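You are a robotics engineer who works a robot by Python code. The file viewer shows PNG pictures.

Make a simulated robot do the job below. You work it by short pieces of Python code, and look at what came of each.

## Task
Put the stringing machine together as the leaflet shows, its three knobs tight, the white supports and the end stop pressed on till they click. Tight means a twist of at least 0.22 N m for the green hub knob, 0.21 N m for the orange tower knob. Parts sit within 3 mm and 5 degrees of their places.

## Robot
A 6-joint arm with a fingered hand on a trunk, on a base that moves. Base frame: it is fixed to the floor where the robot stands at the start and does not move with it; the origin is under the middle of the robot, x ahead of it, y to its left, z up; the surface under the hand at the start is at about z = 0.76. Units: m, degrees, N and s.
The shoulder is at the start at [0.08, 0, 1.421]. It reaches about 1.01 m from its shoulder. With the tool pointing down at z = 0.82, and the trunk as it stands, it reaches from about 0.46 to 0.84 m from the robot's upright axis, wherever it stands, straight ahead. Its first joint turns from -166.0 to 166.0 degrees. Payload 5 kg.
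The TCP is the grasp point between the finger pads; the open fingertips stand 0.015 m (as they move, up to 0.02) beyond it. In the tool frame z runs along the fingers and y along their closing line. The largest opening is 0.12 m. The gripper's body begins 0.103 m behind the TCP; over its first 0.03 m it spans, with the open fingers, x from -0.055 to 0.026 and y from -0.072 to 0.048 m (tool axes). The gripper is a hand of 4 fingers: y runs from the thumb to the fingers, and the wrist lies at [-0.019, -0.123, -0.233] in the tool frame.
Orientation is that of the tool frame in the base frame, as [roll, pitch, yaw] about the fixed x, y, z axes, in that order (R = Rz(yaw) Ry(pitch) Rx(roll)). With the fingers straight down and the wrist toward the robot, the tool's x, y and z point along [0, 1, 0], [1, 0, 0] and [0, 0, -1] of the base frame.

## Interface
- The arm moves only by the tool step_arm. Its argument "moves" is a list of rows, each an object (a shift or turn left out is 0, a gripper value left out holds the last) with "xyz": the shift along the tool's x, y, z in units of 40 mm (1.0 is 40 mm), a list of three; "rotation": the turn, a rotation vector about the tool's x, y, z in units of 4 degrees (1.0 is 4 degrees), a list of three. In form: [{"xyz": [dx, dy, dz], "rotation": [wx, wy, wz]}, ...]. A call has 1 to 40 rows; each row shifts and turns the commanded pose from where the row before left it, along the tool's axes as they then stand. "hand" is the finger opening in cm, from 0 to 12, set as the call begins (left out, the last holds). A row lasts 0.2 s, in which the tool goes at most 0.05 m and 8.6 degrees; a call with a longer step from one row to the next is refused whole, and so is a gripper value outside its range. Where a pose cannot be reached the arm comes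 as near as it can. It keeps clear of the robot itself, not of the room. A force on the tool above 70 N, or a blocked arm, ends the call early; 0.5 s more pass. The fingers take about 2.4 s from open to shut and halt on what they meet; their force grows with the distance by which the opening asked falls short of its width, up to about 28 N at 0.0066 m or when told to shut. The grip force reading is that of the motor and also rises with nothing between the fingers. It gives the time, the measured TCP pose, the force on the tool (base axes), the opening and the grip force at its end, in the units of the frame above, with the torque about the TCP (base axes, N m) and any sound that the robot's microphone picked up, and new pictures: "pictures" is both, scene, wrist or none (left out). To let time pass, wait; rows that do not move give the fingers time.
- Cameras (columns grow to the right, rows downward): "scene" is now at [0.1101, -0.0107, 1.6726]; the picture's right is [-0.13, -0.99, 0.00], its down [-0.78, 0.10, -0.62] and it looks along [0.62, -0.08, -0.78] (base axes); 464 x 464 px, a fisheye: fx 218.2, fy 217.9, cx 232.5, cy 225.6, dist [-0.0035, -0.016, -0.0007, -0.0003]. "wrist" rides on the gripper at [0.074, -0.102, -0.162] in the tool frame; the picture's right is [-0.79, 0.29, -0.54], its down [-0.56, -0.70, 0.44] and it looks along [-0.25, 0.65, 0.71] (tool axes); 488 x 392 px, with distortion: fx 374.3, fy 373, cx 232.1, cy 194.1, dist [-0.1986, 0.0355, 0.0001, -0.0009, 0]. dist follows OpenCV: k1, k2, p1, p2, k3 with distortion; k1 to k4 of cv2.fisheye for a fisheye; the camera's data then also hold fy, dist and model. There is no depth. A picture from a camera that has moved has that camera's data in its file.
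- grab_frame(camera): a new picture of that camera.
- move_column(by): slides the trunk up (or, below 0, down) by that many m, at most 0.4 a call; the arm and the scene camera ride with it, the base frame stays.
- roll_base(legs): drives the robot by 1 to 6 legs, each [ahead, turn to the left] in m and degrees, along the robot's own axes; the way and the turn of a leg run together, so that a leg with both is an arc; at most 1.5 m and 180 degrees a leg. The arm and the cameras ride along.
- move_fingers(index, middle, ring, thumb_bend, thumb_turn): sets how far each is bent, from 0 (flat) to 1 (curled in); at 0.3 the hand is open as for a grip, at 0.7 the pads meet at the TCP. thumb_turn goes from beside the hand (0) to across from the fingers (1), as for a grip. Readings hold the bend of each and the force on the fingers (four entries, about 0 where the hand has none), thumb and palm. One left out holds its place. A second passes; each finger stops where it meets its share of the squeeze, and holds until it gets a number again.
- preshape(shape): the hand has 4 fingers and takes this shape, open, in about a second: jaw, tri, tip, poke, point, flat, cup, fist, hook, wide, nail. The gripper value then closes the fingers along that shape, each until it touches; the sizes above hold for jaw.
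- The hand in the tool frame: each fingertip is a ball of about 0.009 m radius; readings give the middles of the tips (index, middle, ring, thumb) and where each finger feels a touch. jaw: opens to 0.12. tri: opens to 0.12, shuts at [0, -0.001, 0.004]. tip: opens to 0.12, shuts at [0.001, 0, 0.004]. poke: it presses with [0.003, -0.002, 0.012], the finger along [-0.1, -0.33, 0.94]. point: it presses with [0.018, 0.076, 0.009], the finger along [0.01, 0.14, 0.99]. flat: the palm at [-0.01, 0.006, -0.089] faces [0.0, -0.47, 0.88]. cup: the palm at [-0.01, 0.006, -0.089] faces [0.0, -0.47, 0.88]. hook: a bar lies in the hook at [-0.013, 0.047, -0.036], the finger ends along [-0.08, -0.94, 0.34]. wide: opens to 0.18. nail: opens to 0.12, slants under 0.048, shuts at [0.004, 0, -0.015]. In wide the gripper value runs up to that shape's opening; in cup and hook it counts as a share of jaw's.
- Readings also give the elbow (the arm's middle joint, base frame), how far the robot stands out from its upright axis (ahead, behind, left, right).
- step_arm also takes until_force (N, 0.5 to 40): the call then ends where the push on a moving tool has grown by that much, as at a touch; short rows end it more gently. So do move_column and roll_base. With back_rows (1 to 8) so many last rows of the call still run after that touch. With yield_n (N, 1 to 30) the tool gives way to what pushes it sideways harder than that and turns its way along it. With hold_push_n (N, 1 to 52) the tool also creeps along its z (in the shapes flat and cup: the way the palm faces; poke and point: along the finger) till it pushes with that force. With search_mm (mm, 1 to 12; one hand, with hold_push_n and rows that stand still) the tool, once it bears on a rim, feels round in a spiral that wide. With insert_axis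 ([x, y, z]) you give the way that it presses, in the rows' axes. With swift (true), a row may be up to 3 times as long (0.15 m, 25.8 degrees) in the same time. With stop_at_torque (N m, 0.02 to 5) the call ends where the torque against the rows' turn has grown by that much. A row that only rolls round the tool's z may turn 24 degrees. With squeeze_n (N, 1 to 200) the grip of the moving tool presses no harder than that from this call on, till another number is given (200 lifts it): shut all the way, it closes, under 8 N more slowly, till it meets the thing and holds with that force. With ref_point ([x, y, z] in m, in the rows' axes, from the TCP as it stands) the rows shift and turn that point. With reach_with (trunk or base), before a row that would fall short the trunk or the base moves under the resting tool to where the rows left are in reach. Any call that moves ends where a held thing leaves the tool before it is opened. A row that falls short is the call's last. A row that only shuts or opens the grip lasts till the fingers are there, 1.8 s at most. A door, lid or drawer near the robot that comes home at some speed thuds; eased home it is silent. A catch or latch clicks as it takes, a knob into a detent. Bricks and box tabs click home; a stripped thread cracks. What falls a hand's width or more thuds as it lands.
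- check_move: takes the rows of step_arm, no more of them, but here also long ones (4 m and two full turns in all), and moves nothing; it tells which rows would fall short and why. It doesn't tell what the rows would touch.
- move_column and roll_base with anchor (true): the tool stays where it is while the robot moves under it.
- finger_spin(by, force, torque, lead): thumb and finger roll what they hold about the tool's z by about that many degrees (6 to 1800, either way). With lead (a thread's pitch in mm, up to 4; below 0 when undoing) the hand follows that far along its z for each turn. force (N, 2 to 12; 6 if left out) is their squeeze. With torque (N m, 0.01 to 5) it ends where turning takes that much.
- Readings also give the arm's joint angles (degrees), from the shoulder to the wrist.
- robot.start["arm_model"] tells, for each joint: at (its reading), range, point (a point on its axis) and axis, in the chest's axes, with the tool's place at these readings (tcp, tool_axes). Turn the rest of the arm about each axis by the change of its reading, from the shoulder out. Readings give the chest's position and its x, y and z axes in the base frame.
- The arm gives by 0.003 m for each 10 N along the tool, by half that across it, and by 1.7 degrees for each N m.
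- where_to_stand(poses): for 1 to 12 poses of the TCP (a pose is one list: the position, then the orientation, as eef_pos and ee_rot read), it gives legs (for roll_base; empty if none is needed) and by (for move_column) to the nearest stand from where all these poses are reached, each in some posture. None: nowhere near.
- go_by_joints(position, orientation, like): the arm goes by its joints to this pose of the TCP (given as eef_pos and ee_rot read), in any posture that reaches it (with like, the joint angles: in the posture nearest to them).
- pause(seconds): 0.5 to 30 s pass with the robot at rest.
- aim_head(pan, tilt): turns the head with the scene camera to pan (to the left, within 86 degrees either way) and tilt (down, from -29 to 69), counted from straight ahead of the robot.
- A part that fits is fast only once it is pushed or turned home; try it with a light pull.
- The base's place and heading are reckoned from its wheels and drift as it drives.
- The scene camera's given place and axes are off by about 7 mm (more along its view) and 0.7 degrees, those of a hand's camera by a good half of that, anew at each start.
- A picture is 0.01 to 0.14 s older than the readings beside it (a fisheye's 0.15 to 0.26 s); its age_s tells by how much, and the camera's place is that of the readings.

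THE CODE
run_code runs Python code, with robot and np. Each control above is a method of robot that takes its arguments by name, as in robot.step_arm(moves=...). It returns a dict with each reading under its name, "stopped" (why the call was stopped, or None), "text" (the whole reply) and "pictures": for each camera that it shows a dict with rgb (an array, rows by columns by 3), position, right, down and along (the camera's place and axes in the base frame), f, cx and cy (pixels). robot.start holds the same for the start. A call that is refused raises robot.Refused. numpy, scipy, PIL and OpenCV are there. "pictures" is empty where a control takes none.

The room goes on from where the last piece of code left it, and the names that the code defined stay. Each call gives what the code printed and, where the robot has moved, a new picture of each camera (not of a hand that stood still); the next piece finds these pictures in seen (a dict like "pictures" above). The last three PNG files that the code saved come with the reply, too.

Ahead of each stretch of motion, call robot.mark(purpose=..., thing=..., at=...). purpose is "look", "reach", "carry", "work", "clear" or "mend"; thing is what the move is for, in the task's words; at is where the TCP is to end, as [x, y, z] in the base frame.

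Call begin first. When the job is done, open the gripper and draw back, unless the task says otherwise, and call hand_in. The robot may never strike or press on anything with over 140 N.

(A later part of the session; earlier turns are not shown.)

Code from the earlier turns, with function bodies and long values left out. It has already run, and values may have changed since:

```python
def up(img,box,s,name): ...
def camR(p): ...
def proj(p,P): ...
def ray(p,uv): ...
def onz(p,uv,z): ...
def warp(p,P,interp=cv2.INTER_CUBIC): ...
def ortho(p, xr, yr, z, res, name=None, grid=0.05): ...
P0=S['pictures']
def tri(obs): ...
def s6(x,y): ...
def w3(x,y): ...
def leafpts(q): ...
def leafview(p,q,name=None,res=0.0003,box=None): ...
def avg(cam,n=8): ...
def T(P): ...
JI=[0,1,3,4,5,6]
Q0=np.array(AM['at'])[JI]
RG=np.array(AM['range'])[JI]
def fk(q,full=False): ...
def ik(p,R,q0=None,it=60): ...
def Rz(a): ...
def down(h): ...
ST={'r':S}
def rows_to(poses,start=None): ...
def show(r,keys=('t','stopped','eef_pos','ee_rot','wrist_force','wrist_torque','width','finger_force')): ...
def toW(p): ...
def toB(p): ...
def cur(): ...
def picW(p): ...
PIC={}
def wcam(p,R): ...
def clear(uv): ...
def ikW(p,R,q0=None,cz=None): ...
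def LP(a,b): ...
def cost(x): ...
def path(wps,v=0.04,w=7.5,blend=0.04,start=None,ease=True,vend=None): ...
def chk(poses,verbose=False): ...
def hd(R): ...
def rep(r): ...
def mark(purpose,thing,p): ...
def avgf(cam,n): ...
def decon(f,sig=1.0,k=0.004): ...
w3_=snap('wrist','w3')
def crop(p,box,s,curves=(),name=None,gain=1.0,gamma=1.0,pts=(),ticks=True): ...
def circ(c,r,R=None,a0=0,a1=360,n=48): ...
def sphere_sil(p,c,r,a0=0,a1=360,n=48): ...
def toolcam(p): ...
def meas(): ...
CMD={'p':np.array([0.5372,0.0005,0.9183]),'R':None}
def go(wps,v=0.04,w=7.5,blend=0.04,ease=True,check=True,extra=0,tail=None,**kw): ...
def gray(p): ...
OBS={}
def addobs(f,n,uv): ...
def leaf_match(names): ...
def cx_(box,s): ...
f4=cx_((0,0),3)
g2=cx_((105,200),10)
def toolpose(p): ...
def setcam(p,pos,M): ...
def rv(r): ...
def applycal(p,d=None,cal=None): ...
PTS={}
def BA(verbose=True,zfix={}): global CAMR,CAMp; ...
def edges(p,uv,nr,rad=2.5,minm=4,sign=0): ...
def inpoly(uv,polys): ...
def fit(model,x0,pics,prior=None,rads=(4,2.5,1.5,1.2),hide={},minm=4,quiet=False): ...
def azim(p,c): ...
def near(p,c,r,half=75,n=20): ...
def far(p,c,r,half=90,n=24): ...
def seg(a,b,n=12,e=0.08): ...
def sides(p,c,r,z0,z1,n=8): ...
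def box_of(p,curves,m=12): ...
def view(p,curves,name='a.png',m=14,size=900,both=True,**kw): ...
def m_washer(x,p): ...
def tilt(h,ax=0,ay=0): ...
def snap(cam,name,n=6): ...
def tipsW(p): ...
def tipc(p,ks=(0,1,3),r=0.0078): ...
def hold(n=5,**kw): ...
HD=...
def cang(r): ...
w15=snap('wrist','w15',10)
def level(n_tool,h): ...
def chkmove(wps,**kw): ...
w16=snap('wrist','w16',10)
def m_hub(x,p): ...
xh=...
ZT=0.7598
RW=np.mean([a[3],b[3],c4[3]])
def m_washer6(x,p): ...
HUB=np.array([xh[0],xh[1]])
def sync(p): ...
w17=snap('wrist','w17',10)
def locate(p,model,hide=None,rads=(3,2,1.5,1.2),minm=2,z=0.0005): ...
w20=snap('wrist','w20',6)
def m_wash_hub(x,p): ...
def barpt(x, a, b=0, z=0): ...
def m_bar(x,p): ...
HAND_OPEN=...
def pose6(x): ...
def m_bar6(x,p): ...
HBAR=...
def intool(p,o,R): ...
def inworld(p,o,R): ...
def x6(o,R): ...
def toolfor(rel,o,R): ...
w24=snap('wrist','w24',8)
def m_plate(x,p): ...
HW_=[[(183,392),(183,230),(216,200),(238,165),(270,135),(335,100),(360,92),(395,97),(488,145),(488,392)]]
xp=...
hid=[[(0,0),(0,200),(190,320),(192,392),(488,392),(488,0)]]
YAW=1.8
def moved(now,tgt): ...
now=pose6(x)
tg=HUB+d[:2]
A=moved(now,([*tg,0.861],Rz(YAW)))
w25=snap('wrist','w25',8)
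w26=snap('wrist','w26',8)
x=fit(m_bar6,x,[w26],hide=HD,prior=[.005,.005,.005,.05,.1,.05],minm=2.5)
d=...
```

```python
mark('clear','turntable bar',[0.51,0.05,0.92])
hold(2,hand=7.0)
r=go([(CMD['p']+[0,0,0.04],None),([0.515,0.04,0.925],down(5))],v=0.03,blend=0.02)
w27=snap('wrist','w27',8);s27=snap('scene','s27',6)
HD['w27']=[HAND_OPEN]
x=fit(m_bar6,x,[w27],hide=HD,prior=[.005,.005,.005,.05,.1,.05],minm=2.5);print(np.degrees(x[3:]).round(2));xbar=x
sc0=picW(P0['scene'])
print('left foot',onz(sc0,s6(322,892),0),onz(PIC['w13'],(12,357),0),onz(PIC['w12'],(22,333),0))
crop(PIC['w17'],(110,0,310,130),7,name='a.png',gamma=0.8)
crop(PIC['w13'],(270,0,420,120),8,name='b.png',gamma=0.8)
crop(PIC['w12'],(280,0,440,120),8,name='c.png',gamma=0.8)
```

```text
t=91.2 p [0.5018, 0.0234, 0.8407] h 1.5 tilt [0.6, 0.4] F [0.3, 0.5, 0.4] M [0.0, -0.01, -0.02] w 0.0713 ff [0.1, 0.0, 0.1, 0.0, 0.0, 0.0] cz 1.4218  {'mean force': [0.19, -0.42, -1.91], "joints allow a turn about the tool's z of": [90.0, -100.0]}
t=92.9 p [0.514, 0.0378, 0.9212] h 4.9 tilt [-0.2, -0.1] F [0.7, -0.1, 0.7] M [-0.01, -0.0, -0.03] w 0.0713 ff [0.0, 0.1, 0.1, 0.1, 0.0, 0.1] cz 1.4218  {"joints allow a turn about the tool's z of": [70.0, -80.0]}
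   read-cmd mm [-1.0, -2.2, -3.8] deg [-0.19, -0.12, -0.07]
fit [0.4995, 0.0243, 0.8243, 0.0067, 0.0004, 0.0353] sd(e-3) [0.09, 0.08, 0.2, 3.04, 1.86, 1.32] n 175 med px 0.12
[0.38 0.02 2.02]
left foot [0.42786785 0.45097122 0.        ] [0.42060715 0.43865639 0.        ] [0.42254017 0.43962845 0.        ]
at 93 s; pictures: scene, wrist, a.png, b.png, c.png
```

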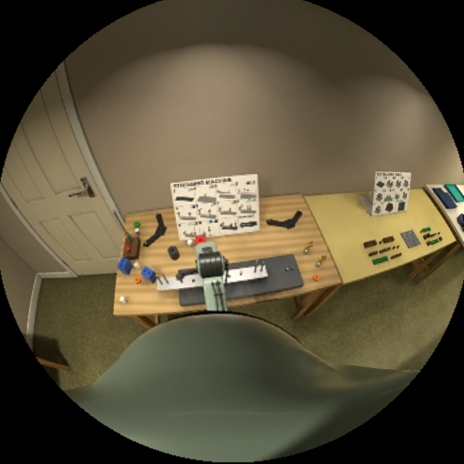

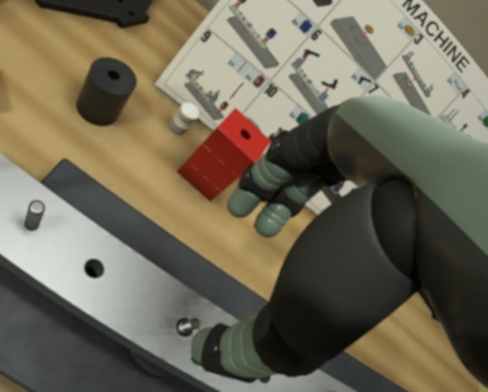

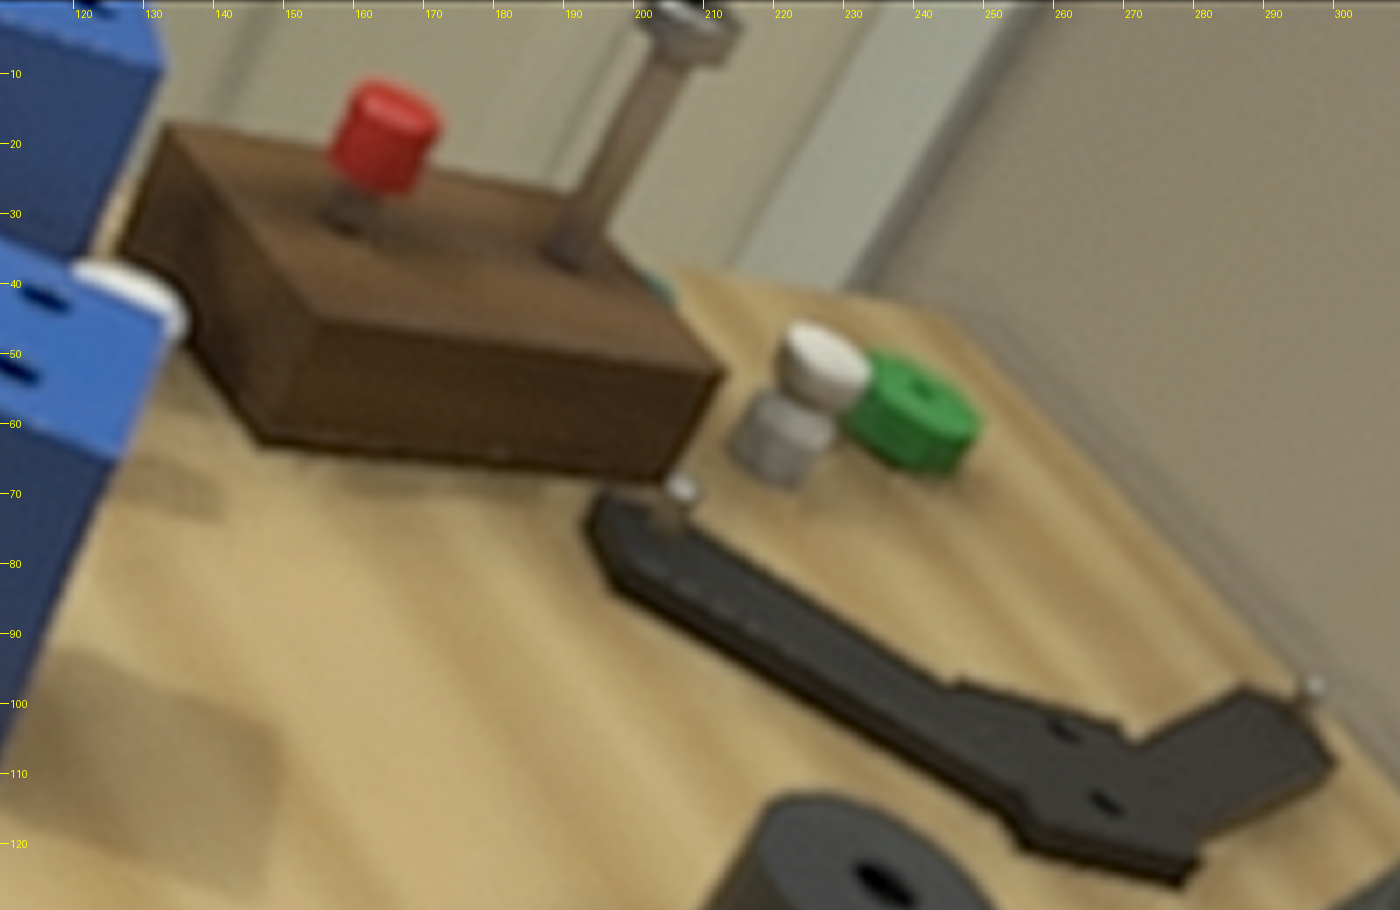

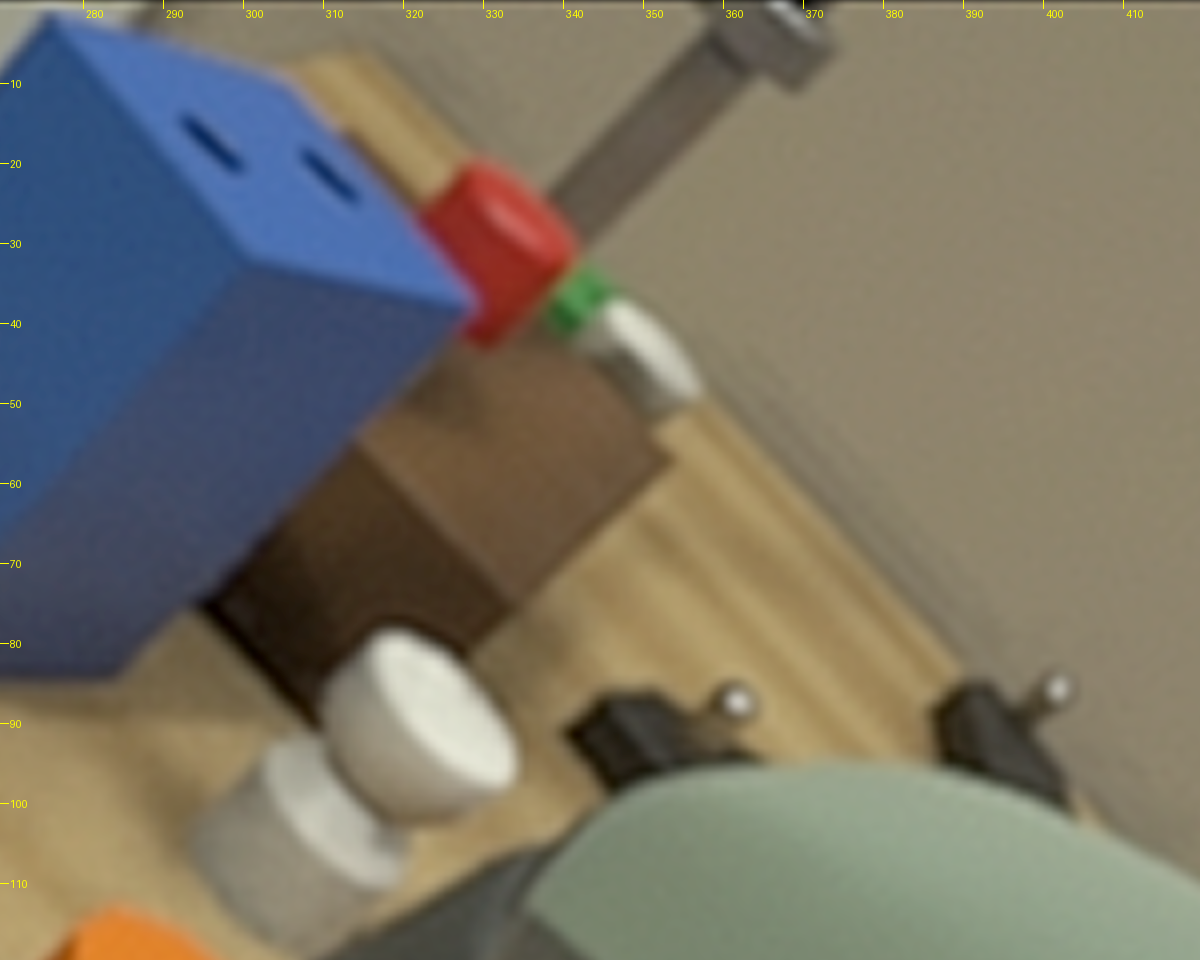

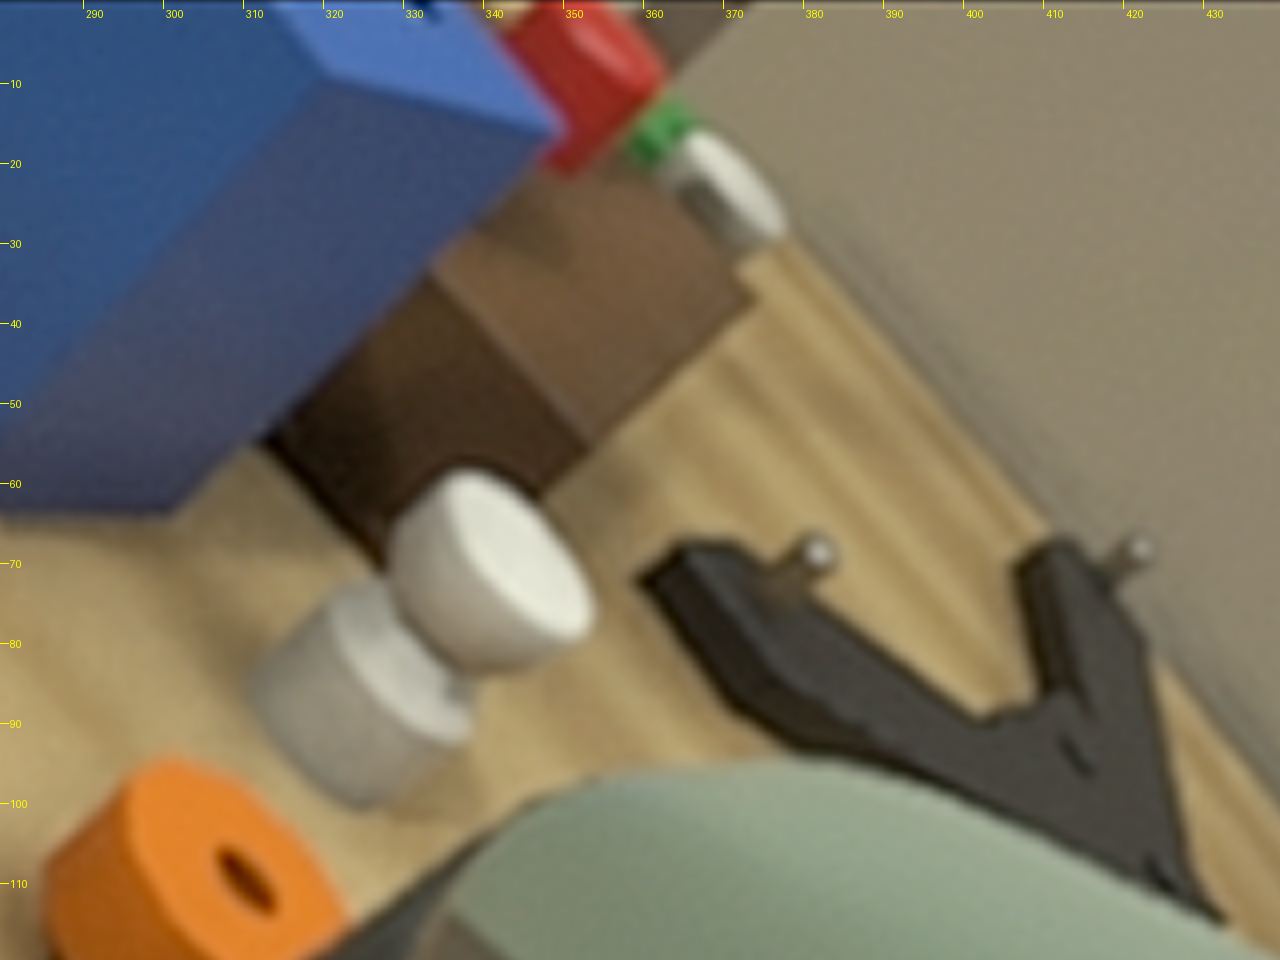

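```python
fa=cx_((110,0),7);fb=cx_((270,0),8);fc=cx_((280,0),8);f16a=cx_((20,0),5)
for k,a in dict(redpin=(399,106),rodbase=(574,254),white4=(828,352),green=(922,390),V1a=(1063,731),V1b=(1106,804),V1n=(683,488),V1f=(1313,686),holdNR=(313,316),holdFR=(726,373),holdNL=(166,120),wthole=(884,884),towB1=(44,298)).items(): addobs(k,'w17',fa(*a))
for k,a in dict(redpin=(528,210),towA1=(212,145),towA2=(329,176),white2=(452,706),white4=(654,348),V1n=(737,700),V1f=(1058,689),holdNR=(513,611),holdFR=(678,461),towAnr=(248,257),towAfr=(480,302)).items(): addobs(k,'w13',fb(*a))
for k,a in dict(white2=(526,554),orange1=(246,882),V1n=(818,551),V1f=(1141,549),V1a=(1076,755),white4=(737,183),holdNR=(594,449),holdFR=(760,299),towAnr=(326,75),towAfr=(570,130)).items(): addobs(k,'w12',fc(*a))
for k,a in dict(rodbase=(720,251),V1n=(783,427),V1f=(1216,581),holdNL=(442,146)).items(): addobs(k,'w16',f16a(*a))
addobs('redpin','s4',g2(228,487));addobs('V1n','s4',g2(406,429))
ZF={'towAnrb':(ZT,0.0007),'redNRb':(ZT,0.0007)}
BA(False,zfix=ZF)
for k in 'redpin rodbase white4 green V1a V1b V1n V1f holdNR holdFR holdNL towA1 towA2 towB1 towB2 white2 orange1 white1'.split():print(k,PTS[k].round(4))
s2=PIC['s2'];rb=PTS['rodbase']
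v=ray(PIC['s4'],g2(92,120));o=PIC['s4']['position'];tt=np.dot(rb[:2]-o[:2],v[:2])/np.dot(v[:2],v[:2]);print('rod top',o+v*tt)
v=ray(w16,f16a(812,92));o=w16['position'];tt=np.dot(rb[:2]-o[:2],v[:2])/np.dot(v[:2],v[:2]);print('collar',o+v*tt)
print('stop',onz(PIC['s4'],g2(246,357),0.778),onz(w16,f16a(765,272),0.778))
# finger joints, taken in the plane x=0.02 of the tool
tc=toolcam(w3_)
def onx(p,uv,x): v=ray(p,uv);return (p['position']+v*(x-p['position'][0])/v[0]).round(3)
for n,pl in (('w4 7.2',[(749,521),(840,428),(645,1043),(811,975)]),):
    print(n,[onx(tc,f4(*a),0.021 if i<2 else 0.012) for i,a in enumerate(pl)])
print('MCP',onx(tc,f4(1040,475),0.024),'w7 3.5',onx(tc,(236.5,204),0.02),onx(tc,(268,163),0.021))
```

```text
wrist dp [ 4.1 -3.  -1.7] +- [0.7 0.8 0.7] dr [0.46 0.12 0.39] +- [0.12 0.1  0.1 ] scene [-2.  -3.9  0. ] [-0.15 -0.05  0.14] tips [[0.4, -0.5], [-1.0, -1.0], [0.4, 1.0], [0.1, -0.4]]
redpin [0.7016 0.4333 0.8266]
rodbase [0.7884 0.4571 0.7868]
white4 [0.8413 0.4153 0.7942]
green [0.8986 0.429  0.7809]
V1a [0.8496 0.2968 0.7705]
V1b [0.8463 0.2733 0.7681]
V1n [0.7621 0.3606 0.783 ]
V1f [0.9548 0.307  0.7826]
holdNR [0.6754 0.3941 0.7937]
holdFR [0.7933 0.3964 0.7948]
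holdNL [0.674  0.4702 0.7957]
towA1 [0.6055 0.453  0.8292]
towA2 [0.6318 0.4453 0.8289]
towB1 [0.5715 0.3257 0.829 ]
towB2 [0.5577 0.3043 0.828 ]
white2 [0.6252 0.3894 0.7954]
orange1 [0.5515 0.3832 0.778 ]
white1 [0.449  0.4458 0.7941]
rod top [0.79166789 0.45239905 1.00259488]
collar [0.78670425 0.45870158 0.8544575 ]
stop [0.82101972 0.46180778 0.778     ] [0.82006882 0.46516549 0.778     ]
w4 7.2 [array([ 0.021,  0.048, -0.016]), array([ 0.021,  0.056, -0.042]), array([ 0.012, -0.057, -0.028]), array([ 0.012, -0.053, -0.062])]
MCP [ 0.024 -0.007 -0.102] w7 3.5 [ 0.02   0.027 -0.012] [ 0.021  0.042 -0.037]
at 93 s; pictures: none, as the robot has not moved
```

```python
ROD=onz(w16,OBS['rodbase']['w16'],0.795);print(ROD,onz(w17,OBS['rodbase']['w17'],0.795))
v=ray(PIC['s4'],g2(92,120));o=PIC['s4']['position'];tt=np.dot(ROD[:2]-o[:2],v[:2])/np.dot(v[:2],v[:2]);print('rod top',o+v*tt)
v=ray(w16,f16a(812,92));o=w16['position'];tt=np.dot(ROD[:2]-o[:2],v[:2])/np.dot(v[:2],v[:2]);print('collar',o+v*tt)
def hrange(p,base=(0,0,0),cz=1.42,zs=(0,),Rf=down):
    Rb_=Rz(base[2]);pl=Rb_.T@(np.array(p)-[base[0],base[1],cz]);az=np.degrees(np.arctan2(pl[1],pl[0]-0.08));ok=[]
    for sg in(1,-1):
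        q=Q0.copy();q[0]=-az;qs=[q]*len(zs)
        for dh in range(0,171,5):
            good=True
            for i,z in enumerate(zs):
                qs[i],e=ik(pl+[0,0,z],Rf(az+sg*dh),qs[i],30)
                el=fk(qs[i],True)[2][2]
                if e>5e-4 or (el[0]<0.012 and abs(el[1])<0.15) or qs[i][2]<14: good=False
            if good: ok.append(round(az+sg*dh+base[2]))
    ok=sorted(set(ok));out=[]
    for h in ok:
        if out and h-out[-1][1]<=6: out[-1][1]=h
        else: out.append([h,h])
    return out
for name,p,zs in [('redpin',[0.702,0.433,0.822],(0,0.06)),('green',[0.8986,0.429,0.776],(0,0.06)),('V1',[0.848,0.285,0.77],(0,0.05)),('V2',[0.80,-0.41,0.77],(0,0.05)),('lock',[0.4987,0.0987,0.852],(0,0.07)),('hub',[0.501,0.024,0.855],(0,0.04))]:
    for bx in(0,0.06,0.12):
        print(name,bx,{cz:hrange(p,(bx,0,0),cz,zs) for cz in(1.42,1.32,1.22)})
```

```text
[0.77467657 0.44254559 0.795     ] [0.77379387 0.44068559 0.795     ]
rod top [0.77549148 0.44135227 1.01847282]
collar [0.77320793 0.44388319 0.86059177]
redpin 0 {1.42: [[-5, 55]], 1.32: [[-30, 85]], 1.22: [[-45, 95]]}
redpin 0.06 {1.42: [[-27, 88]], 1.32: [[-52, 108]], 1.22: [[-62, 123]]}
redpin 0.12 {1.42: [[-49, 111]], 1.32: [[-69, 131]], 1.22: [[-34, 151]]}
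green 0 {1.42: [], 1.32: [], 1.22: []}
green 0.06 {1.42: [], 1.32: [], 1.22: []}
green 0.12 {1.42: [], 1.32: [], 1.22: [[-8, 57]]}
V1 0 {1.42: [], 1.32: [], 1.22: [[-20, 40]]}
V1 0.06 {1.42: [], 1.32: [[-28, 57]], 1.22: [[-48, 77]]}
V1 0.12 {1.42: [[-26, 59]], 1.32: [[-56, 84]], 1.22: [[-71, 104]]}
V2 0 {1.42: [], 1.32: [], 1.22: [[-65, -15]]}
V2 0.06 {1.42: [], 1.32: [[-77, -7]], 1.22: [[-97, 13]]}
V2 0.12 {1.42: [[-74, -14]], 1.32: [[-104, 16]], 1.22: [[-124, 36]]}
lock 0 {1.42: [[-62, 88]], 1.32: [[-32, 58]], 1.22: []}
lock 0.06 {1.42: [[-55, -20], [35, 85]], 1.32: [[-25, 55]], 1.22: []}
lock 0.12 {1.42: [[-47, -42], [68, 83]], 1.32: [], 1.22: []}
hub 0 {1.42: [[-77, 88]], 1.32: [[-52, 58]], 1.22: []}
hub 0.06 {1.42: [[-71, -41], [29, 79]], 1.32: [[-46, 54]], 1.22: []}
hub 0.12 {1.42: [[-65, -65], [60, 75]], 1.32: [[40, 50]], 1.22: []}
at 93 s; pictures: none, as the robot has not moved
```

```python
def MB(a,b=0,z=0): return np.array([HUB[0],HUB[1],z])+Rz(YAW)@[b,a,0]
OB={}
def ob_cyl(n,c,r,z0,z1): OB[n]=('c',np.array(c[:2],float),r,z0,z1)
def ob_box(n,c,h,R): OB[n]=('b',np.array(c,float),np.array(h,float),R)
def sdf(o,P):
    if o[0]=='c':
        q=np.c_[np.linalg.norm(P[:,:2]-o[1],axis=1)-o[2],np.abs(P[:,2]-(o[3]+o[4])/2)-(o[4]-o[3])/2]
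    else: q=np.abs((P-o[1])@o[3])-o[2]
    return np.linalg.norm(np.maximum(q,0),axis=1)+np.minimum(q.max(1),0)
ob_box('table',[0.70,-0.035,0.74],[0.303,0.548,0.02],Rz(1.6))
ob_box('wall',[1.12,0,1],[0.1,2,1],Rz(1.6))
ob_box('plate',MB(-0.122,0,0.779),[0.085,0.272,0.02],Rz(YAW))
ob_box('bar',MB(0,0,0.8315),[0.028,0.236,0.0097],Rz(YAW))
for s_,n in((1,'L'),(-1,'R')):
    ob_cyl('pin_i'+n,MB(s_*0.185),0.004,0.84,0.94);ob_cyl('pin_o'+n,MB(s_*0.212),0.004,0.84,0.922);ob_cyl('post'+n,MB(s_*0.125),0.0045,0.84,0.87)
ob_cyl('stud',HUB,0.004,0.84,0.858)
tl=np.radians(30);ob_box('leaflet',[0.772+0.15*np.sin(tl)+0.004,-0.035,0.76+0.15*np.cos(tl)],[0.005,0.215,0.152],Rz(1.6)@rv([0,tl,0]))
ob_box('holder',[0.734,0.433,0.7775],[0.06,0.039,0.0175],Rz(1.2))
ob_cyl('rod',[0.768,0.437],0.006,0.79,1.03);ob_cyl('collar',[0.768,0.437],0.011,0.853,0.867)
ob_cyl('redpin',PTS['redpin'],0.010,0.79,0.828)
ob_box('towerA',[*((PTS['towA1']+PTS['towA2'])/2)[:2],0.795],[0.027,0.02,0.035],Rz(-16.5))
ob_box('towerB',[*((PTS['towB1']+PTS['towB2'])/2)[:2],0.795],[0.027,0.02,0.035],Rz(57))
for n in('white1','white2','white3','white4'):ob_cyl(n,PTS[n],0.012,0.76,0.796)
ob_cyl('orange1',PTS['orange1'],0.016,0.76,0.778);ob_cyl('orange2',[0.462,-0.452],0.016,0.76,0.778);ob_cyl('green',PTS['green'],0.02,0.76,0.781)
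ob_cyl('stop',[0.82,0.463],0.01,0.76,0.78);ob_cyl('weight',PTS['wthole'],0.022,0.76,0.812)
ob_box('block',[0.705,0.06,0.805],[0.03,0.027,0.045],Rz(-5))
ob_cyl('clamp1',[0.61,-0.443],0.025,0.76,0.85);ob_cyl('clamp2',[0.53,-0.485],0.025,0.76,0.85)
def chain(pts,rs,n=4):
    P=[];R=[]
    for i in range(len(pts)-1):
        for t in np.linspace(0,1,n): P.append(np.array(pts[i])*(1-t)+np.array(pts[i+1])*t);R.append(rs[i]*(1-t)+rs[i+1]*t)
    return P,R
def handmodel(w,shape='tri'):
    y=w/2+0.009;P=[];R=[];Nn=[]
    def add(n,a): P.extend(a[0]);R.extend(a[1]);Nn.extend([n]*len(a[1]))
    xs={'tri':[0.011,-0.011],'jaw':[0.008,-0.014,-0.036],'tip':[0.001]}[shape]
    for x,xm in zip(xs,[0.014,-0.013,-0.04]):
        add('finger',chain([[x,y,0.005],[x,y*0.85+0.011,-0.015],[(x+xm)/2,y*0.6+0.031,-0.04],[xm,0.03,-0.095]],[0.009,0.0105,0.0115,0.014]))
    for xm in [0.014,-0.013,-0.04][len(xs):]:
        add('curled',chain([[xm*0.85,-0.007,-0.066],[xm*0.85,0.008,-0.042],[xm*0.92,0.034,-0.044],[xm,0.03,-0.095]],[0.009,0.0105,0.0115,0.014]))
    add('thumb',chain([[0,-y,0.003],[0,-y*0.9-0.012,-0.028],[0,-y*0.45-0.032,-0.062],[-0.003,-0.045,-0.105]],[0.011,0.013,0.019,0.026]))
    for x in(-0.036,-0.015,0.006): add('palm',chain([[x,0.025,-0.112],[x,-0.05,-0.135]],[0.023,0.023],5))
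    add('wrist',chain([[-0.015,-0.03,-0.14],[-0.019,-0.123,-0.233]],[0.042,0.042]))
    add('camera',chain([[0.078,-0.108,-0.17],[0,-0.1,-0.2]],[0.026,0.015]))
    return np.array(P),np.array(R),Nn
BASE={'x':0.0}
def basex(): return toW(ST['r']['chest position'])[0]
def clearance(poses,w,shape='tri',ignore=(),cz=None,bx=None,q0=None,held=None,top=6,quiet=False):
    cz=ST['r']['chest position'][2] if cz is None else cz;bx=basex() if bx is None else bx
    H,Hr,Hn=handmodel(w,shape)
    if held is not None: H=np.vstack([H,held[0]]);Hr=np.r_[Hr,held[1]];Hn=Hn+['HELD']*len(held[1])
    q=np.array(ST['r']['joint angles'])[JI] if q0 is None else q0;best={};err=0;elx=9;o=np.array([bx,0,cz]);qs=[]
    for k,(p,R) in enumerate(poses):
        q,e=ik(np.array(p)-o,R,q);err=max(err,e);pts=fk(q,True)[2];elx=min(elx,pts[2][0]);pts=pts+o;qs.append(q)
        A,Ar=chain([pts[1],pts[2],pts[4],pts[5]],[0.06,0.055,0.045,0.045],9)
        P=np.vstack([p+H@R.T,A]);Rr=np.r_[Hr,Ar];Nn=Hn+['arm']*len(Ar)
        for n,ob in OB.items():
            if n in ignore:continue
            d=sdf(ob,P)-Rr;i=d.argmin()
            if d[i]<best.get(n,(9,))[0]:best[n]=(d[i],Nn[i],k)
    qs=np.array(qs);marg=np.minimum(qs-RG[:,0],RG[:,1]-qs).min(0)
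    if not quiet: print('ik err %.4f elbow x %.2f q'%(err,elx),q.round(0).tolist(),'min margin %.0f'%marg.min(),'step %.0f'%(np.abs(np.diff(qs,axis=0)).max() if len(qs)>1 else 0),'|',', '.join('%s-%s %.0fmm@%d'%(n,v[1],v[0]*1e3,v[2]) for n,v in sorted(best.items(),key=lambda t:t[1][0])[:top]))
    return q,err,best
def lean(h,dirn,a):
    """tool with heading h, its top leaning by a degrees toward world heading dirn"""
    return rv(np.radians(a)*(Rz(dirn)@[0,1,0]))@down(h)
pp=np.array([0.7016,0.4333,0.8215])
for h,a in((-40,0),(-35,8),(-30,10),(-20,15)):
  for cz in(1.3,1.24):
    R=lean(h,190,a);print(h,a,cz,end=' ')
    clearance([(pp+[0,0,z],R) for z in(0.09,0.06,0.03,0)],0.032,ignore=['redpin'],cz=cz,q0=np.array([-45,60,40,-40,-70,60.]))
```

```text
-40 0 1.3 ik err 0.0047 elbow x 0.35 q [-44.0, 68.0, 7.0, -38.0, -74.0, 95.0] min margin 5 step 18 | collar-finger 11mm@3, holder-finger 13mm@3, rod-finger 15mm@0, towerA-thumb 17mm@3, table-finger 48mm@3, white2-thumb 63mm@3
-40 0 1.24 ik err 0.0000 elbow x 0.35 q [-44.0, 60.0, 33.0, -37.0, -89.0, 83.0] min margin 15 step 5 | collar-finger 11mm@3, holder-finger 13mm@3, rod-finger 15mm@0, towerA-thumb 17mm@3, table-finger 48mm@3, white2-thumb 63mm@3
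-35 8 1.3 ik err 0.0000 elbow x 0.32 q [-45.0, 50.0, 41.0, -42.0, -80.0, 86.0] min margin 24 step 6 | holder-thumb 10mm@3, collar-finger 12mm@3, towerA-thumb 13mm@3, rod-finger 17mm@0, table-thumb 45mm@3, white2-thumb 61mm@3
-35 8 1.24 ik err 0.0000 elbow x 0.32 q [-45.0, 50.0, 51.0, -41.0, -88.0, 79.0] min margin 18 step 4 | holder-thumb 10mm@3, collar-finger 12mm@3, towerA-thumb 13mm@3, rod-finger 17mm@0, table-thumb 45mm@3, white2-thumb 61mm@3
-30 10 1.3 ik err 0.0000 elbow x 0.31 q [-45.0, 46.0, 48.0, -42.0, -78.0, 81.0] min margin 27 step 5 | holder-thumb 9mm@3, collar-finger 10mm@3, towerA-thumb 11mm@3, rod-finger 15mm@0, table-thumb 44mm@3, white2-thumb 59mm@3
-30 10 1.24 ik err 0.0000 elbow x 0.31 q [-45.0, 47.0, 57.0, -41.0, -85.0, 74.0] min margin 21 step 3 | holder-thumb 9mm@3, collar-finger 10mm@3, towerA-thumb 11mm@3, rod-finger 15mm@0, table-thumb 44mm@3, white2-thumb 59mm@3
-20 15 1.3 ik err 0.0000 elbow x 0.28 q [-45.0, 39.0, 59.0, -44.0, -72.0, 72.0] min margin 34 step 4 | holder-thumb 7mm@3, towerA-thumb 7mm@3, collar-finger 10mm@3, rod-finger 15mm@0, table-thumb 42mm@3, white2-thumb 54mm@3
-20 15 1.24 ik err 0.0000 elbow x 0.29 q [-45.0, 40.0, 67.0, -42.0, -78.0, 66.0] min margin 28 step 3 | holder-thumb 7mm@3, towerA-thumb 7mm@3, collar-finger 10mm@3, rod-finger 15mm@0, table-thumb 42mm@3, white2-thumb 54mm@3
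at 93 s; pictures: none, as the robot has not moved
```

```python
sync(w27)
Rp=lean(-35,190,8)
wps=[([0.53,0.10,1.0],down(0)),([0.62,0.32,1.02],lean(-20,190,5)),(pp+[-0.018,0,0.19],Rp)]
clearance(path(wps,start=(CMD['p'],CMD['R']),blend=0.07),0.04)
def column(by,**kw):
    c0=ST['r']['chest position'][2];r=rep(robot.move_column(by=by,**kw));p,R=cur()
    if not kw.get('anchor'): CMD['p']=CMD['p']+[0,0,by]
    dp=p-CMD['p'];print('   read-cmd mm',(dp*1e3).round(1).tolist())
    if np.linalg.norm(dp)>0.004 or r.get('stopped'): CMD['p'],CMD['R']=p,R
    else: CMD['p']=CMD['p']+0.3*dp
    return r
mark('reach','red lock pin',pp)
go(wps,blend=0.07,hand=3.6)
column(-0.12)
w28=snap('wrist','w28',8)
crop(w28,(0,60,340,392),4,name='a.png',gamma=0.8,pts=[PTS['redpin'],[0.768,0.437,0.795]])
```

```text
ik err 0.0000 elbow x 0.09 q [-46.0, 48.0, 57.0, -41.0, -91.0, 77.0] min margin 16 step 12 | rod-finger 36mm@13, pin_iL-thumb 67mm@5, stud-thumb 67mm@0, bar-thumb 80mm@0, pin_oL-thumb 88mm@5, postL-finger 103mm@0
t=96.1 p [0.6827, 0.4323, 1.0092] h -35.0 tilt [1.5, -7.5] F [0.5, -0.2, 0.9] M [-0.01, -0.0, 0.01] w 0.0342 ff [0.0, 0.0, 0.1, 0.0, 0.0, 0.0] cz 1.4218  {"joints allow a turn about the tool's z of": [20.0, -150.0]}
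   read-cmd mm [-0.9, -1.0, -2.3] deg [0.09, 0.39, 0.29]
t=98.0 p [0.682, 0.4327, 0.8912] h -35.0 tilt [1.5, -7.6] F [-0.4, -0.8, 0.6] M [0.02, 0.0, 0.01] w 0.0342 ff [0.0, 0.0, 0.1, 0.0, 0.0, 0.1] cz 1.3006  
   read-cmd mm [-1.3, -0.3, 0.4]
at 98 s; pictures: scene, wrist, a.png
```

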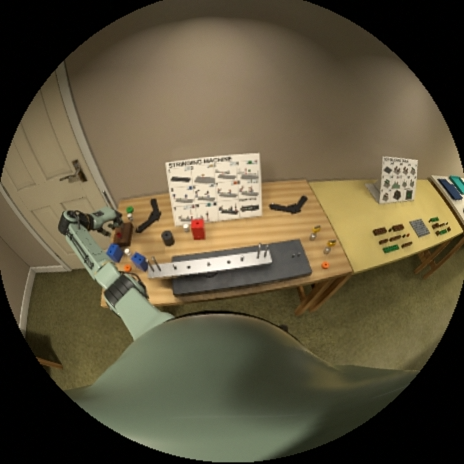

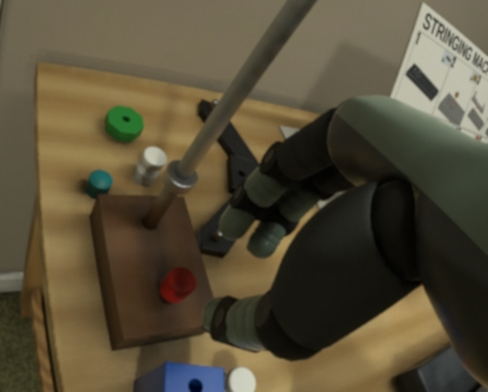

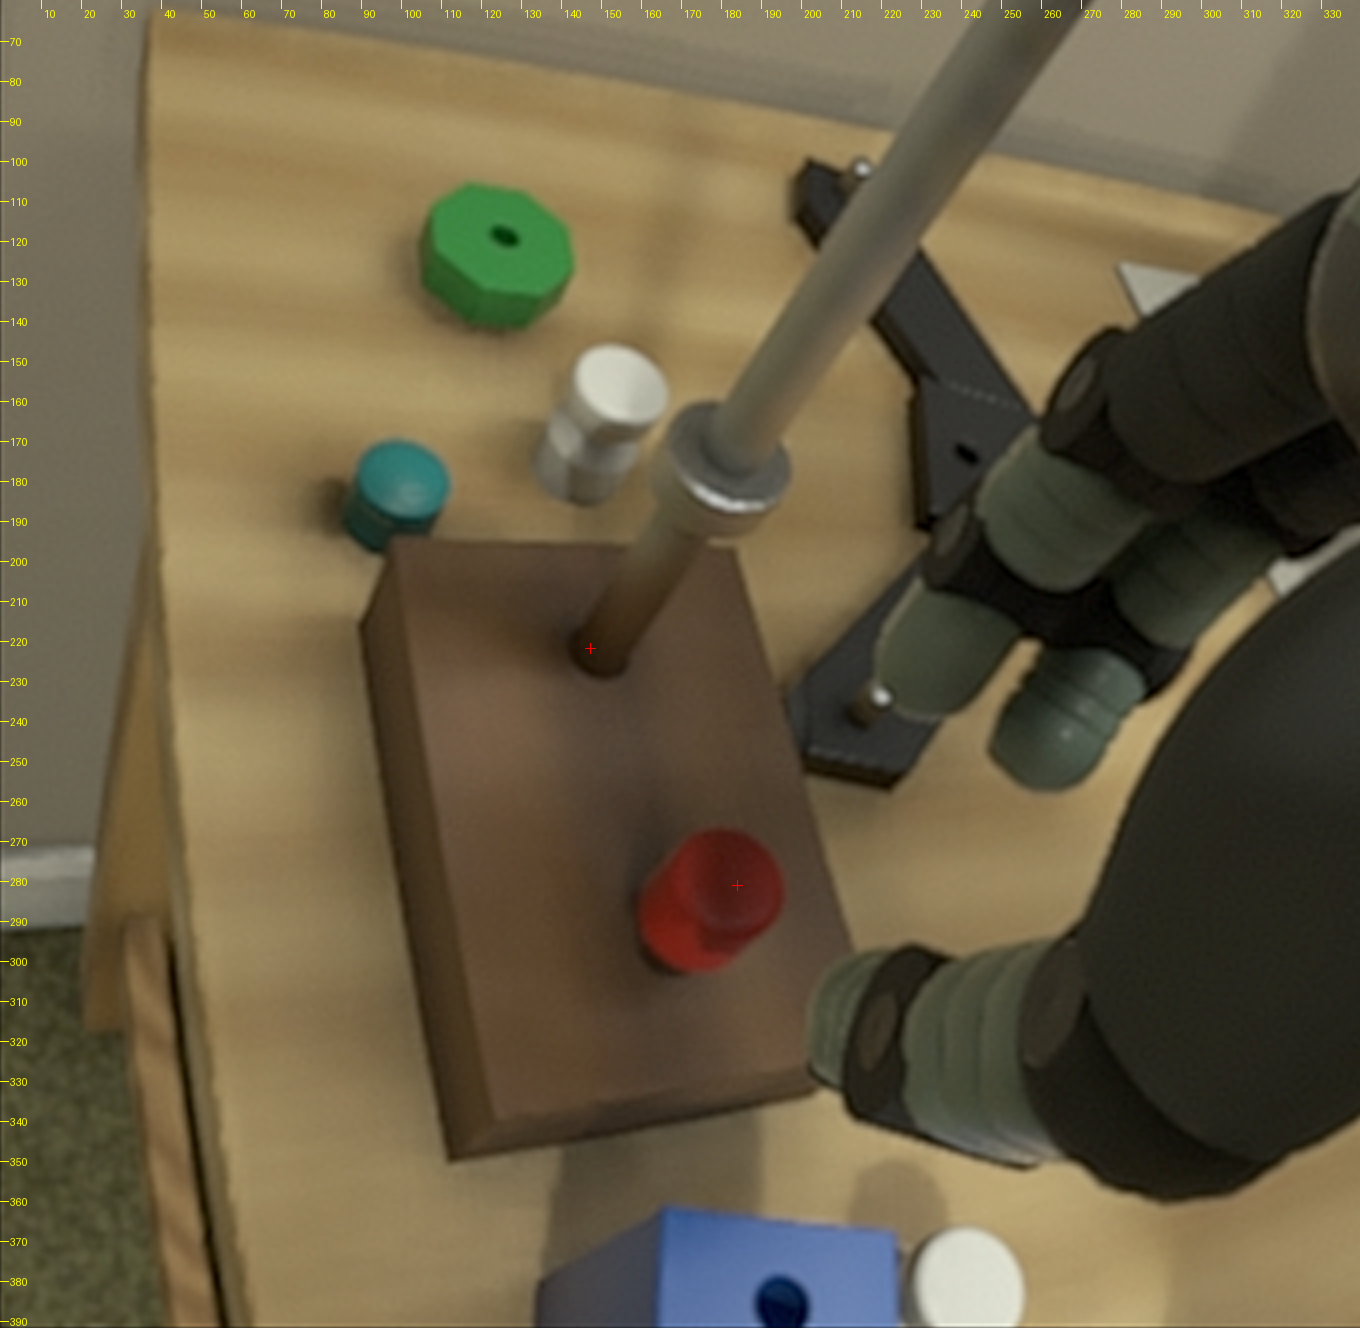

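```python
f=cx_((0,60),4)
for k,a in dict(green=(504,235),white4=(621,383),V1a=(966,453),V1n=(879,696),V1f=(862,169),holdFR=(735,548),holdNL=(497,1121),white2=(969,1288),towA2=(782,1303),towAfr=(895,1234),redpin=(728,884),stop=(403,478)).items(): addobs(k,'w28',f(*a))
addobs('stop','s4',g2(246,355));OBS.pop('rodbase')
BA(False,zfix=ZF);print(w28['d'])
for k in 'redpin white4 green V1a V1b V1n V1f holdFR holdNL stop'.split():print(k,PTS[k].round(4))
def cylc(p,c,r,z0,z1,top=True,bot=True,rt=None):
    o=sides(p,np.asarray(c),r,z0,z1)
    if top:o.append(far(p,[c[0],c[1],z1],r,85))
    if bot:o.append(near(p,[c[0],c[1],z0],r,80))
    return o
def m_head(x,p): return cylc(p,x[:2],x[2],x[3],x[4])
xr=fit(m_head,[*PTS['redpin'][:2],0.0095,0.807,0.826],[w28,w16,w17],prior=[.004,.004,.002,.004,.004])
view(w28,m_head(xr,w28),size=500)
def m_rod(x,p):
    c_=lambda z:np.array([x[0]+x[3]*(z-0.8),x[1]+x[4]*(z-0.8),z]);o=[]
    for z0,z1 in((0.8,0.84),(0.872,0.96)):
        for s_ in (1,-1):
            d=np.cross(c_(z0)-p['position'],[0,0,1]);d/=np.linalg.norm(d);o.append(seg(c_(z0)+s_*d*x[2],c_(z1)+s_*d*x[2],16))
    return o+cylc(p,c_(0.855)[:2],x[5],x[6],x[7])
xrod=fit(m_rod,[0.766,0.434,0.005,0,0,0.0095,0.852,0.859],[w28,w16,w15],prior=[.005,.005,.002,.03,.03,.002,.004,.004],rads=(5,3,2,1.5))
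view(w28,m_rod(xrod,w28),'b.png',size=700)
```

```text
wrist dp [ 4.2 -3.  -1.5] +- [0.7 0.7 0.7] dr [0.43 0.08 0.37] +- [0.11 0.09 0.09] scene [-3.  -5.  -0.5] [-0.09 -0.12  0.17] tips [[0.5, -0.3], [-0.9, -0.8], [0.5, 1.2], [0.1, -0.2]]
[ 7.84417950e-05 -3.62265081e-04 -1.59198980e-04 -1.02316190e-04
  1.11060302e-03  7.56101355e-04]
redpin [0.7023 0.4343 0.8261]
white4 [0.8418 0.4156 0.7944]
green [0.9024 0.4322 0.7796]
V1a [0.849  0.2968 0.771 ]
V1b [0.8469 0.2739 0.7681]
V1n [0.7621 0.3609 0.7831]
V1f [0.9543 0.3072 0.7831]
holdFR [0.7943 0.3967 0.7949]
holdNL [0.6742 0.4724 0.7945]
stop [0.8253 0.4649 0.7734]
fit [0.7028, 0.4341, 0.0103, 0.8092, 0.8257] sd(e-3) [0.07, 0.08, 0.06, 0.16, 0.1] n 180 med px 0.16
fit [0.767, 0.4354, 0.0057, -0.0024, 0.0003, 0.0116, 0.8554, 0.8648] sd(e-3) [0.11, 0.08, 0.03, 1.75, 1.31, 0.05, 0.1, 0.11] n 298 med px 0.11
at 98 s; pictures: a.png, b.png
```

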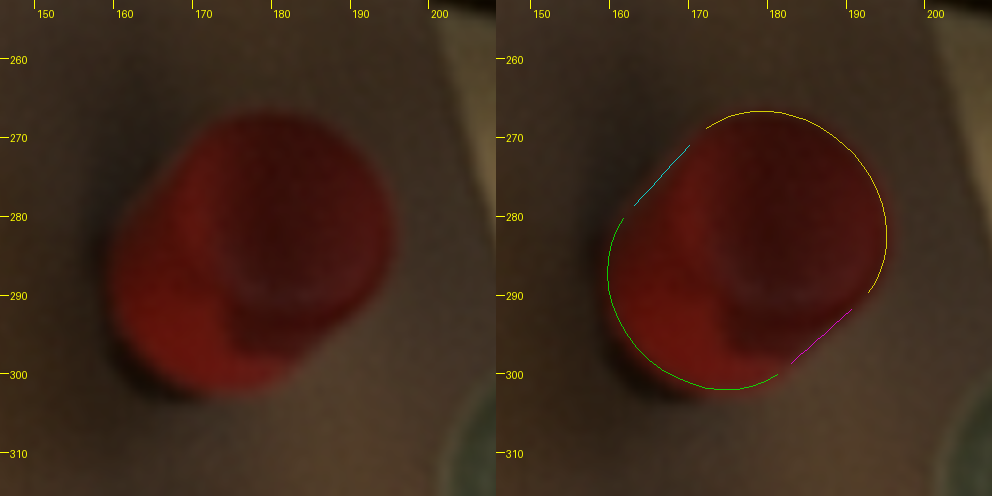

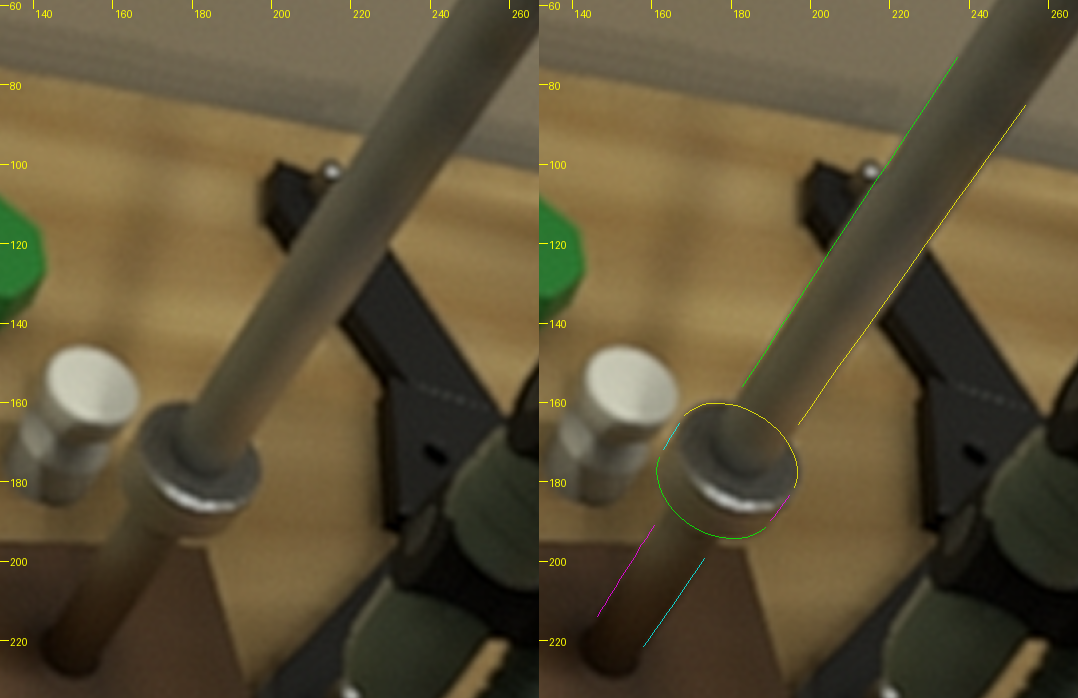

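```python
ob_cyl('rod',xrod[:2],0.006,0.79,1.03);ob_cyl('collar',xrod[:2],0.012,0.855,0.865)
sync(w28)
pg=np.array([xr[0],xr[1],0.8203])-Rp@[0,0.002,0.004]
wps=[(pg+[-0.003,0,0.025],Rp),(pg,Rp)]
clearance(path(wps,start=(CMD['p'],CMD['R']),v=0.01,blend=0.01),0.034,ignore=['redpin'])
go(wps,v=0.018,blend=0.01)
r=hold(2,hand=0,squeeze_n=12);print(r['fingertips'])
w29=snap('wrist','w29',6)
crop(w29,(170,170,310,370),4.5,m_head(xr,w29),name='a.png',gamma=0.7)
```

```text
ik err 0.0000 elbow x 0.31 q [-45.0, 51.0, 40.0, -42.0, -80.0, 86.0] min margin 24 step 3 | collar-finger 9mm@8, towerA-thumb 12mm@8, holder-thumb 13mm@8, rod-finger 15mm@8, table-thumb 48mm@8, white2-thumb 62mm@8
t=99.5 p [0.7011, 0.4339, 0.8237] h -35.5 tilt [1.2, -8.0] F [0.0, -0.1, 0.5] M [-0.01, 0.03, -0.02] w 0.0342 ff [0.0, 0.1, 0.0, 0.1, 0.0, 0.1] cz 1.3006  {"joints allow a turn about the tool's z of": [10.0, -130.0]}
   read-cmd mm [0.4, -1.2, -0.4] deg [-0.17, -0.16, -0.27]
t=101.0 p [0.7009, 0.4341, 0.8232] h -35.4 tilt [1.3, -8.0] F [-0.2, -0.7, -0.3] M [0.0, -0.02, -0.03] w 0.012 ff [4.7, 4.6, 0.0, 0.0, 10.3, 0.0] cz 1.3006  {'mean force': [-0.19, 0.11, 0.31], 'touch': [[0.0079, 0.0114, 0.0047], [-0.006, 0.0099, 0.0049], None, [0.0013, -0.0089, 0.0042]], "joints allow a turn about the tool's z of": [10.0, -130.0]}
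[[0.0117, 0.0163, 0.0058], [-0.0101, 0.0148, 0.0055], [-0.033, -0.0083, -0.0699], [0.0, -0.016, 0.0021]]
at 101 s; pictures: scene, wrist, a.png
```

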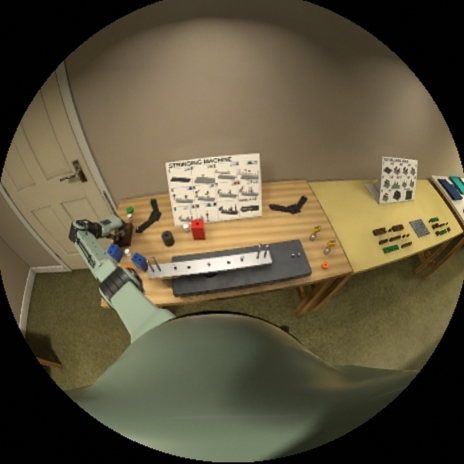

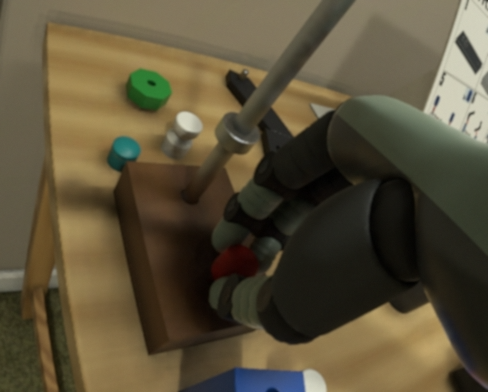

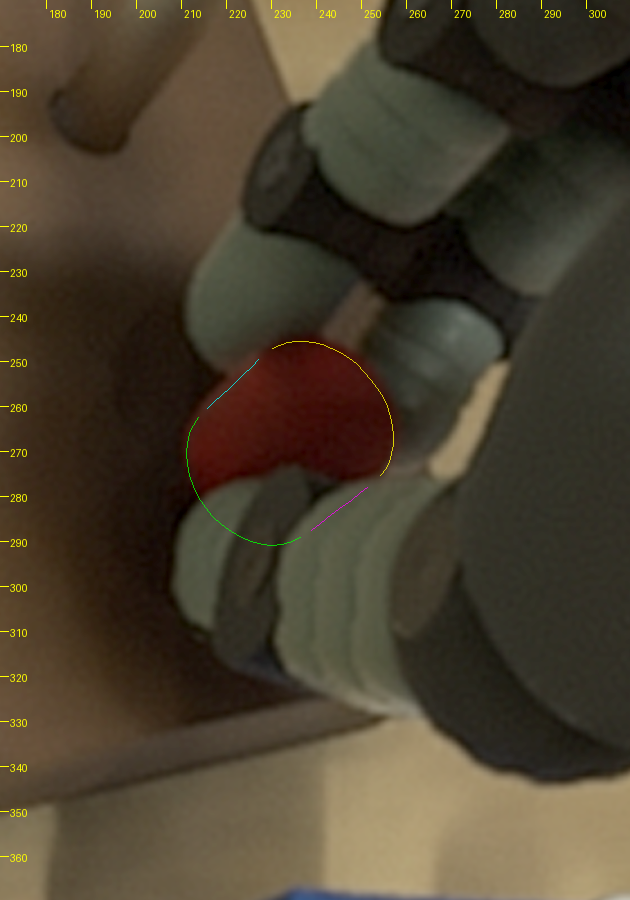

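```python
pin_t=intool(w29,np.array([xr[0],xr[1],0.808]),np.eye(3));print(pin_t[0]);del OB['redpin']
def upright(rel,o,h):
    """tool pose with heading about h that holds the part (origin rel[0], axis rel[1][:,2]) upright at o"""
    R=level(rel[1][:,2],h);return np.asarray(o)-R@rel[0],R
LOCK=MB(0.075)
mark('carry','red lock pin',upright(pin_t,[*LOCK[:2],0.842],12)[0])
go([(CMD['p']+[0,0,0.042],None),(CMD['p']+[-0.02,-0.005,0.07],None)],v=0.012,blend=0.006)
w30=snap('wrist','w30',8)
column(0.12)
wps=[upright(pin_t,[0.60,0.27,1.0],-10),upright(pin_t,[0.51,0.11,0.985],12),upright(pin_t,[*LOCK[:2],0.905],12)]
clearance(path(wps,start=(CMD['p'],CMD['R']),blend=0.05),0.015,held=(np.array([[0,0,0.02],[0,0,0.055]]),np.array([0.01,0.006])))
go(wps,blend=0.05)
w31=snap('wrist','w31',10)
crop(w30,(130,190,300,370),5,name='a.png',gamma=0.6)
crop(w31,(130,190,300,370),5,name='b.png',gamma=0.7)
```

```text
[-0.0005169   0.00063154  0.01501858]
t=103.2 p [0.68, 0.4302, 0.8926] h -35.5 tilt [1.2, -8.0] F [0.1, -0.8, -1.3] M [-0.01, -0.0, -0.02] w 0.0127 ff [6.6, 5.9, 0.0, 0.1, 11.0, 0.1] cz 1.3006  {'touch': [[0.0068, 0.0108, 0.0044], [-0.0076, 0.0104, 0.0055], None, [0.0006, -0.0088, 0.0037]], "joints allow a turn about the tool's z of": [30.0, -160.0]}
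   read-cmd mm [-0.8, 0.4, -1.4] deg [-0.12, -0.11, -0.19]
t=105.3 p [0.6807, 0.4307, 1.012] h -35.5 tilt [1.2, -8.0] F [-0.6, 0.1, -0.4] M [-0.02, -0.01, 0.02] w 0.0127 ff [6.6, 5.9, 0.0, 0.0, 11.1, 0.1] cz 1.4206  {'touch': [[0.007, 0.0117, 0.0041], [-0.0064, 0.0103, 0.0054], None, [0.0013, -0.0087, 0.0037]]}
   read-cmd mm [0.1, 0.8, -1.5]
ik err 0.0000 elbow x 0.04 q [-5.0, -11.0, 128.0, 9.0, -75.0, -4.0] min margin 14 step 13 | bar-HELD 18mm@13, postL-HELD 34mm@12, pin_iL-HELD 54mm@8, rod-finger 55mm@0, plate-HELD 60mm@13, stud-HELD 70mm@13
t=108.6 p [0.4966, 0.0981, 0.9173] h 12.0 tilt [6.6, -4.5] F [-0.4, -0.3, -0.8] M [-0.0, 0.03, 0.02] w 0.0128 ff [6.8, 6.3, 0.0, 0.0, 10.8, 0.0] cz 1.4213  {'touch': [[0.0074, 0.0107, 0.0042], [-0.007, 0.0097, 0.0046], None, [0.0011, -0.0078, 0.0043]], "joints allow a turn about the tool's z of": [80.0, -80.0]}
   read-cmd mm [-0.2, 1.0, -2.6] deg [-0.19, -0.07, 0.24]
at 109 s; pictures: scene, wrist, a.png, b.png
```

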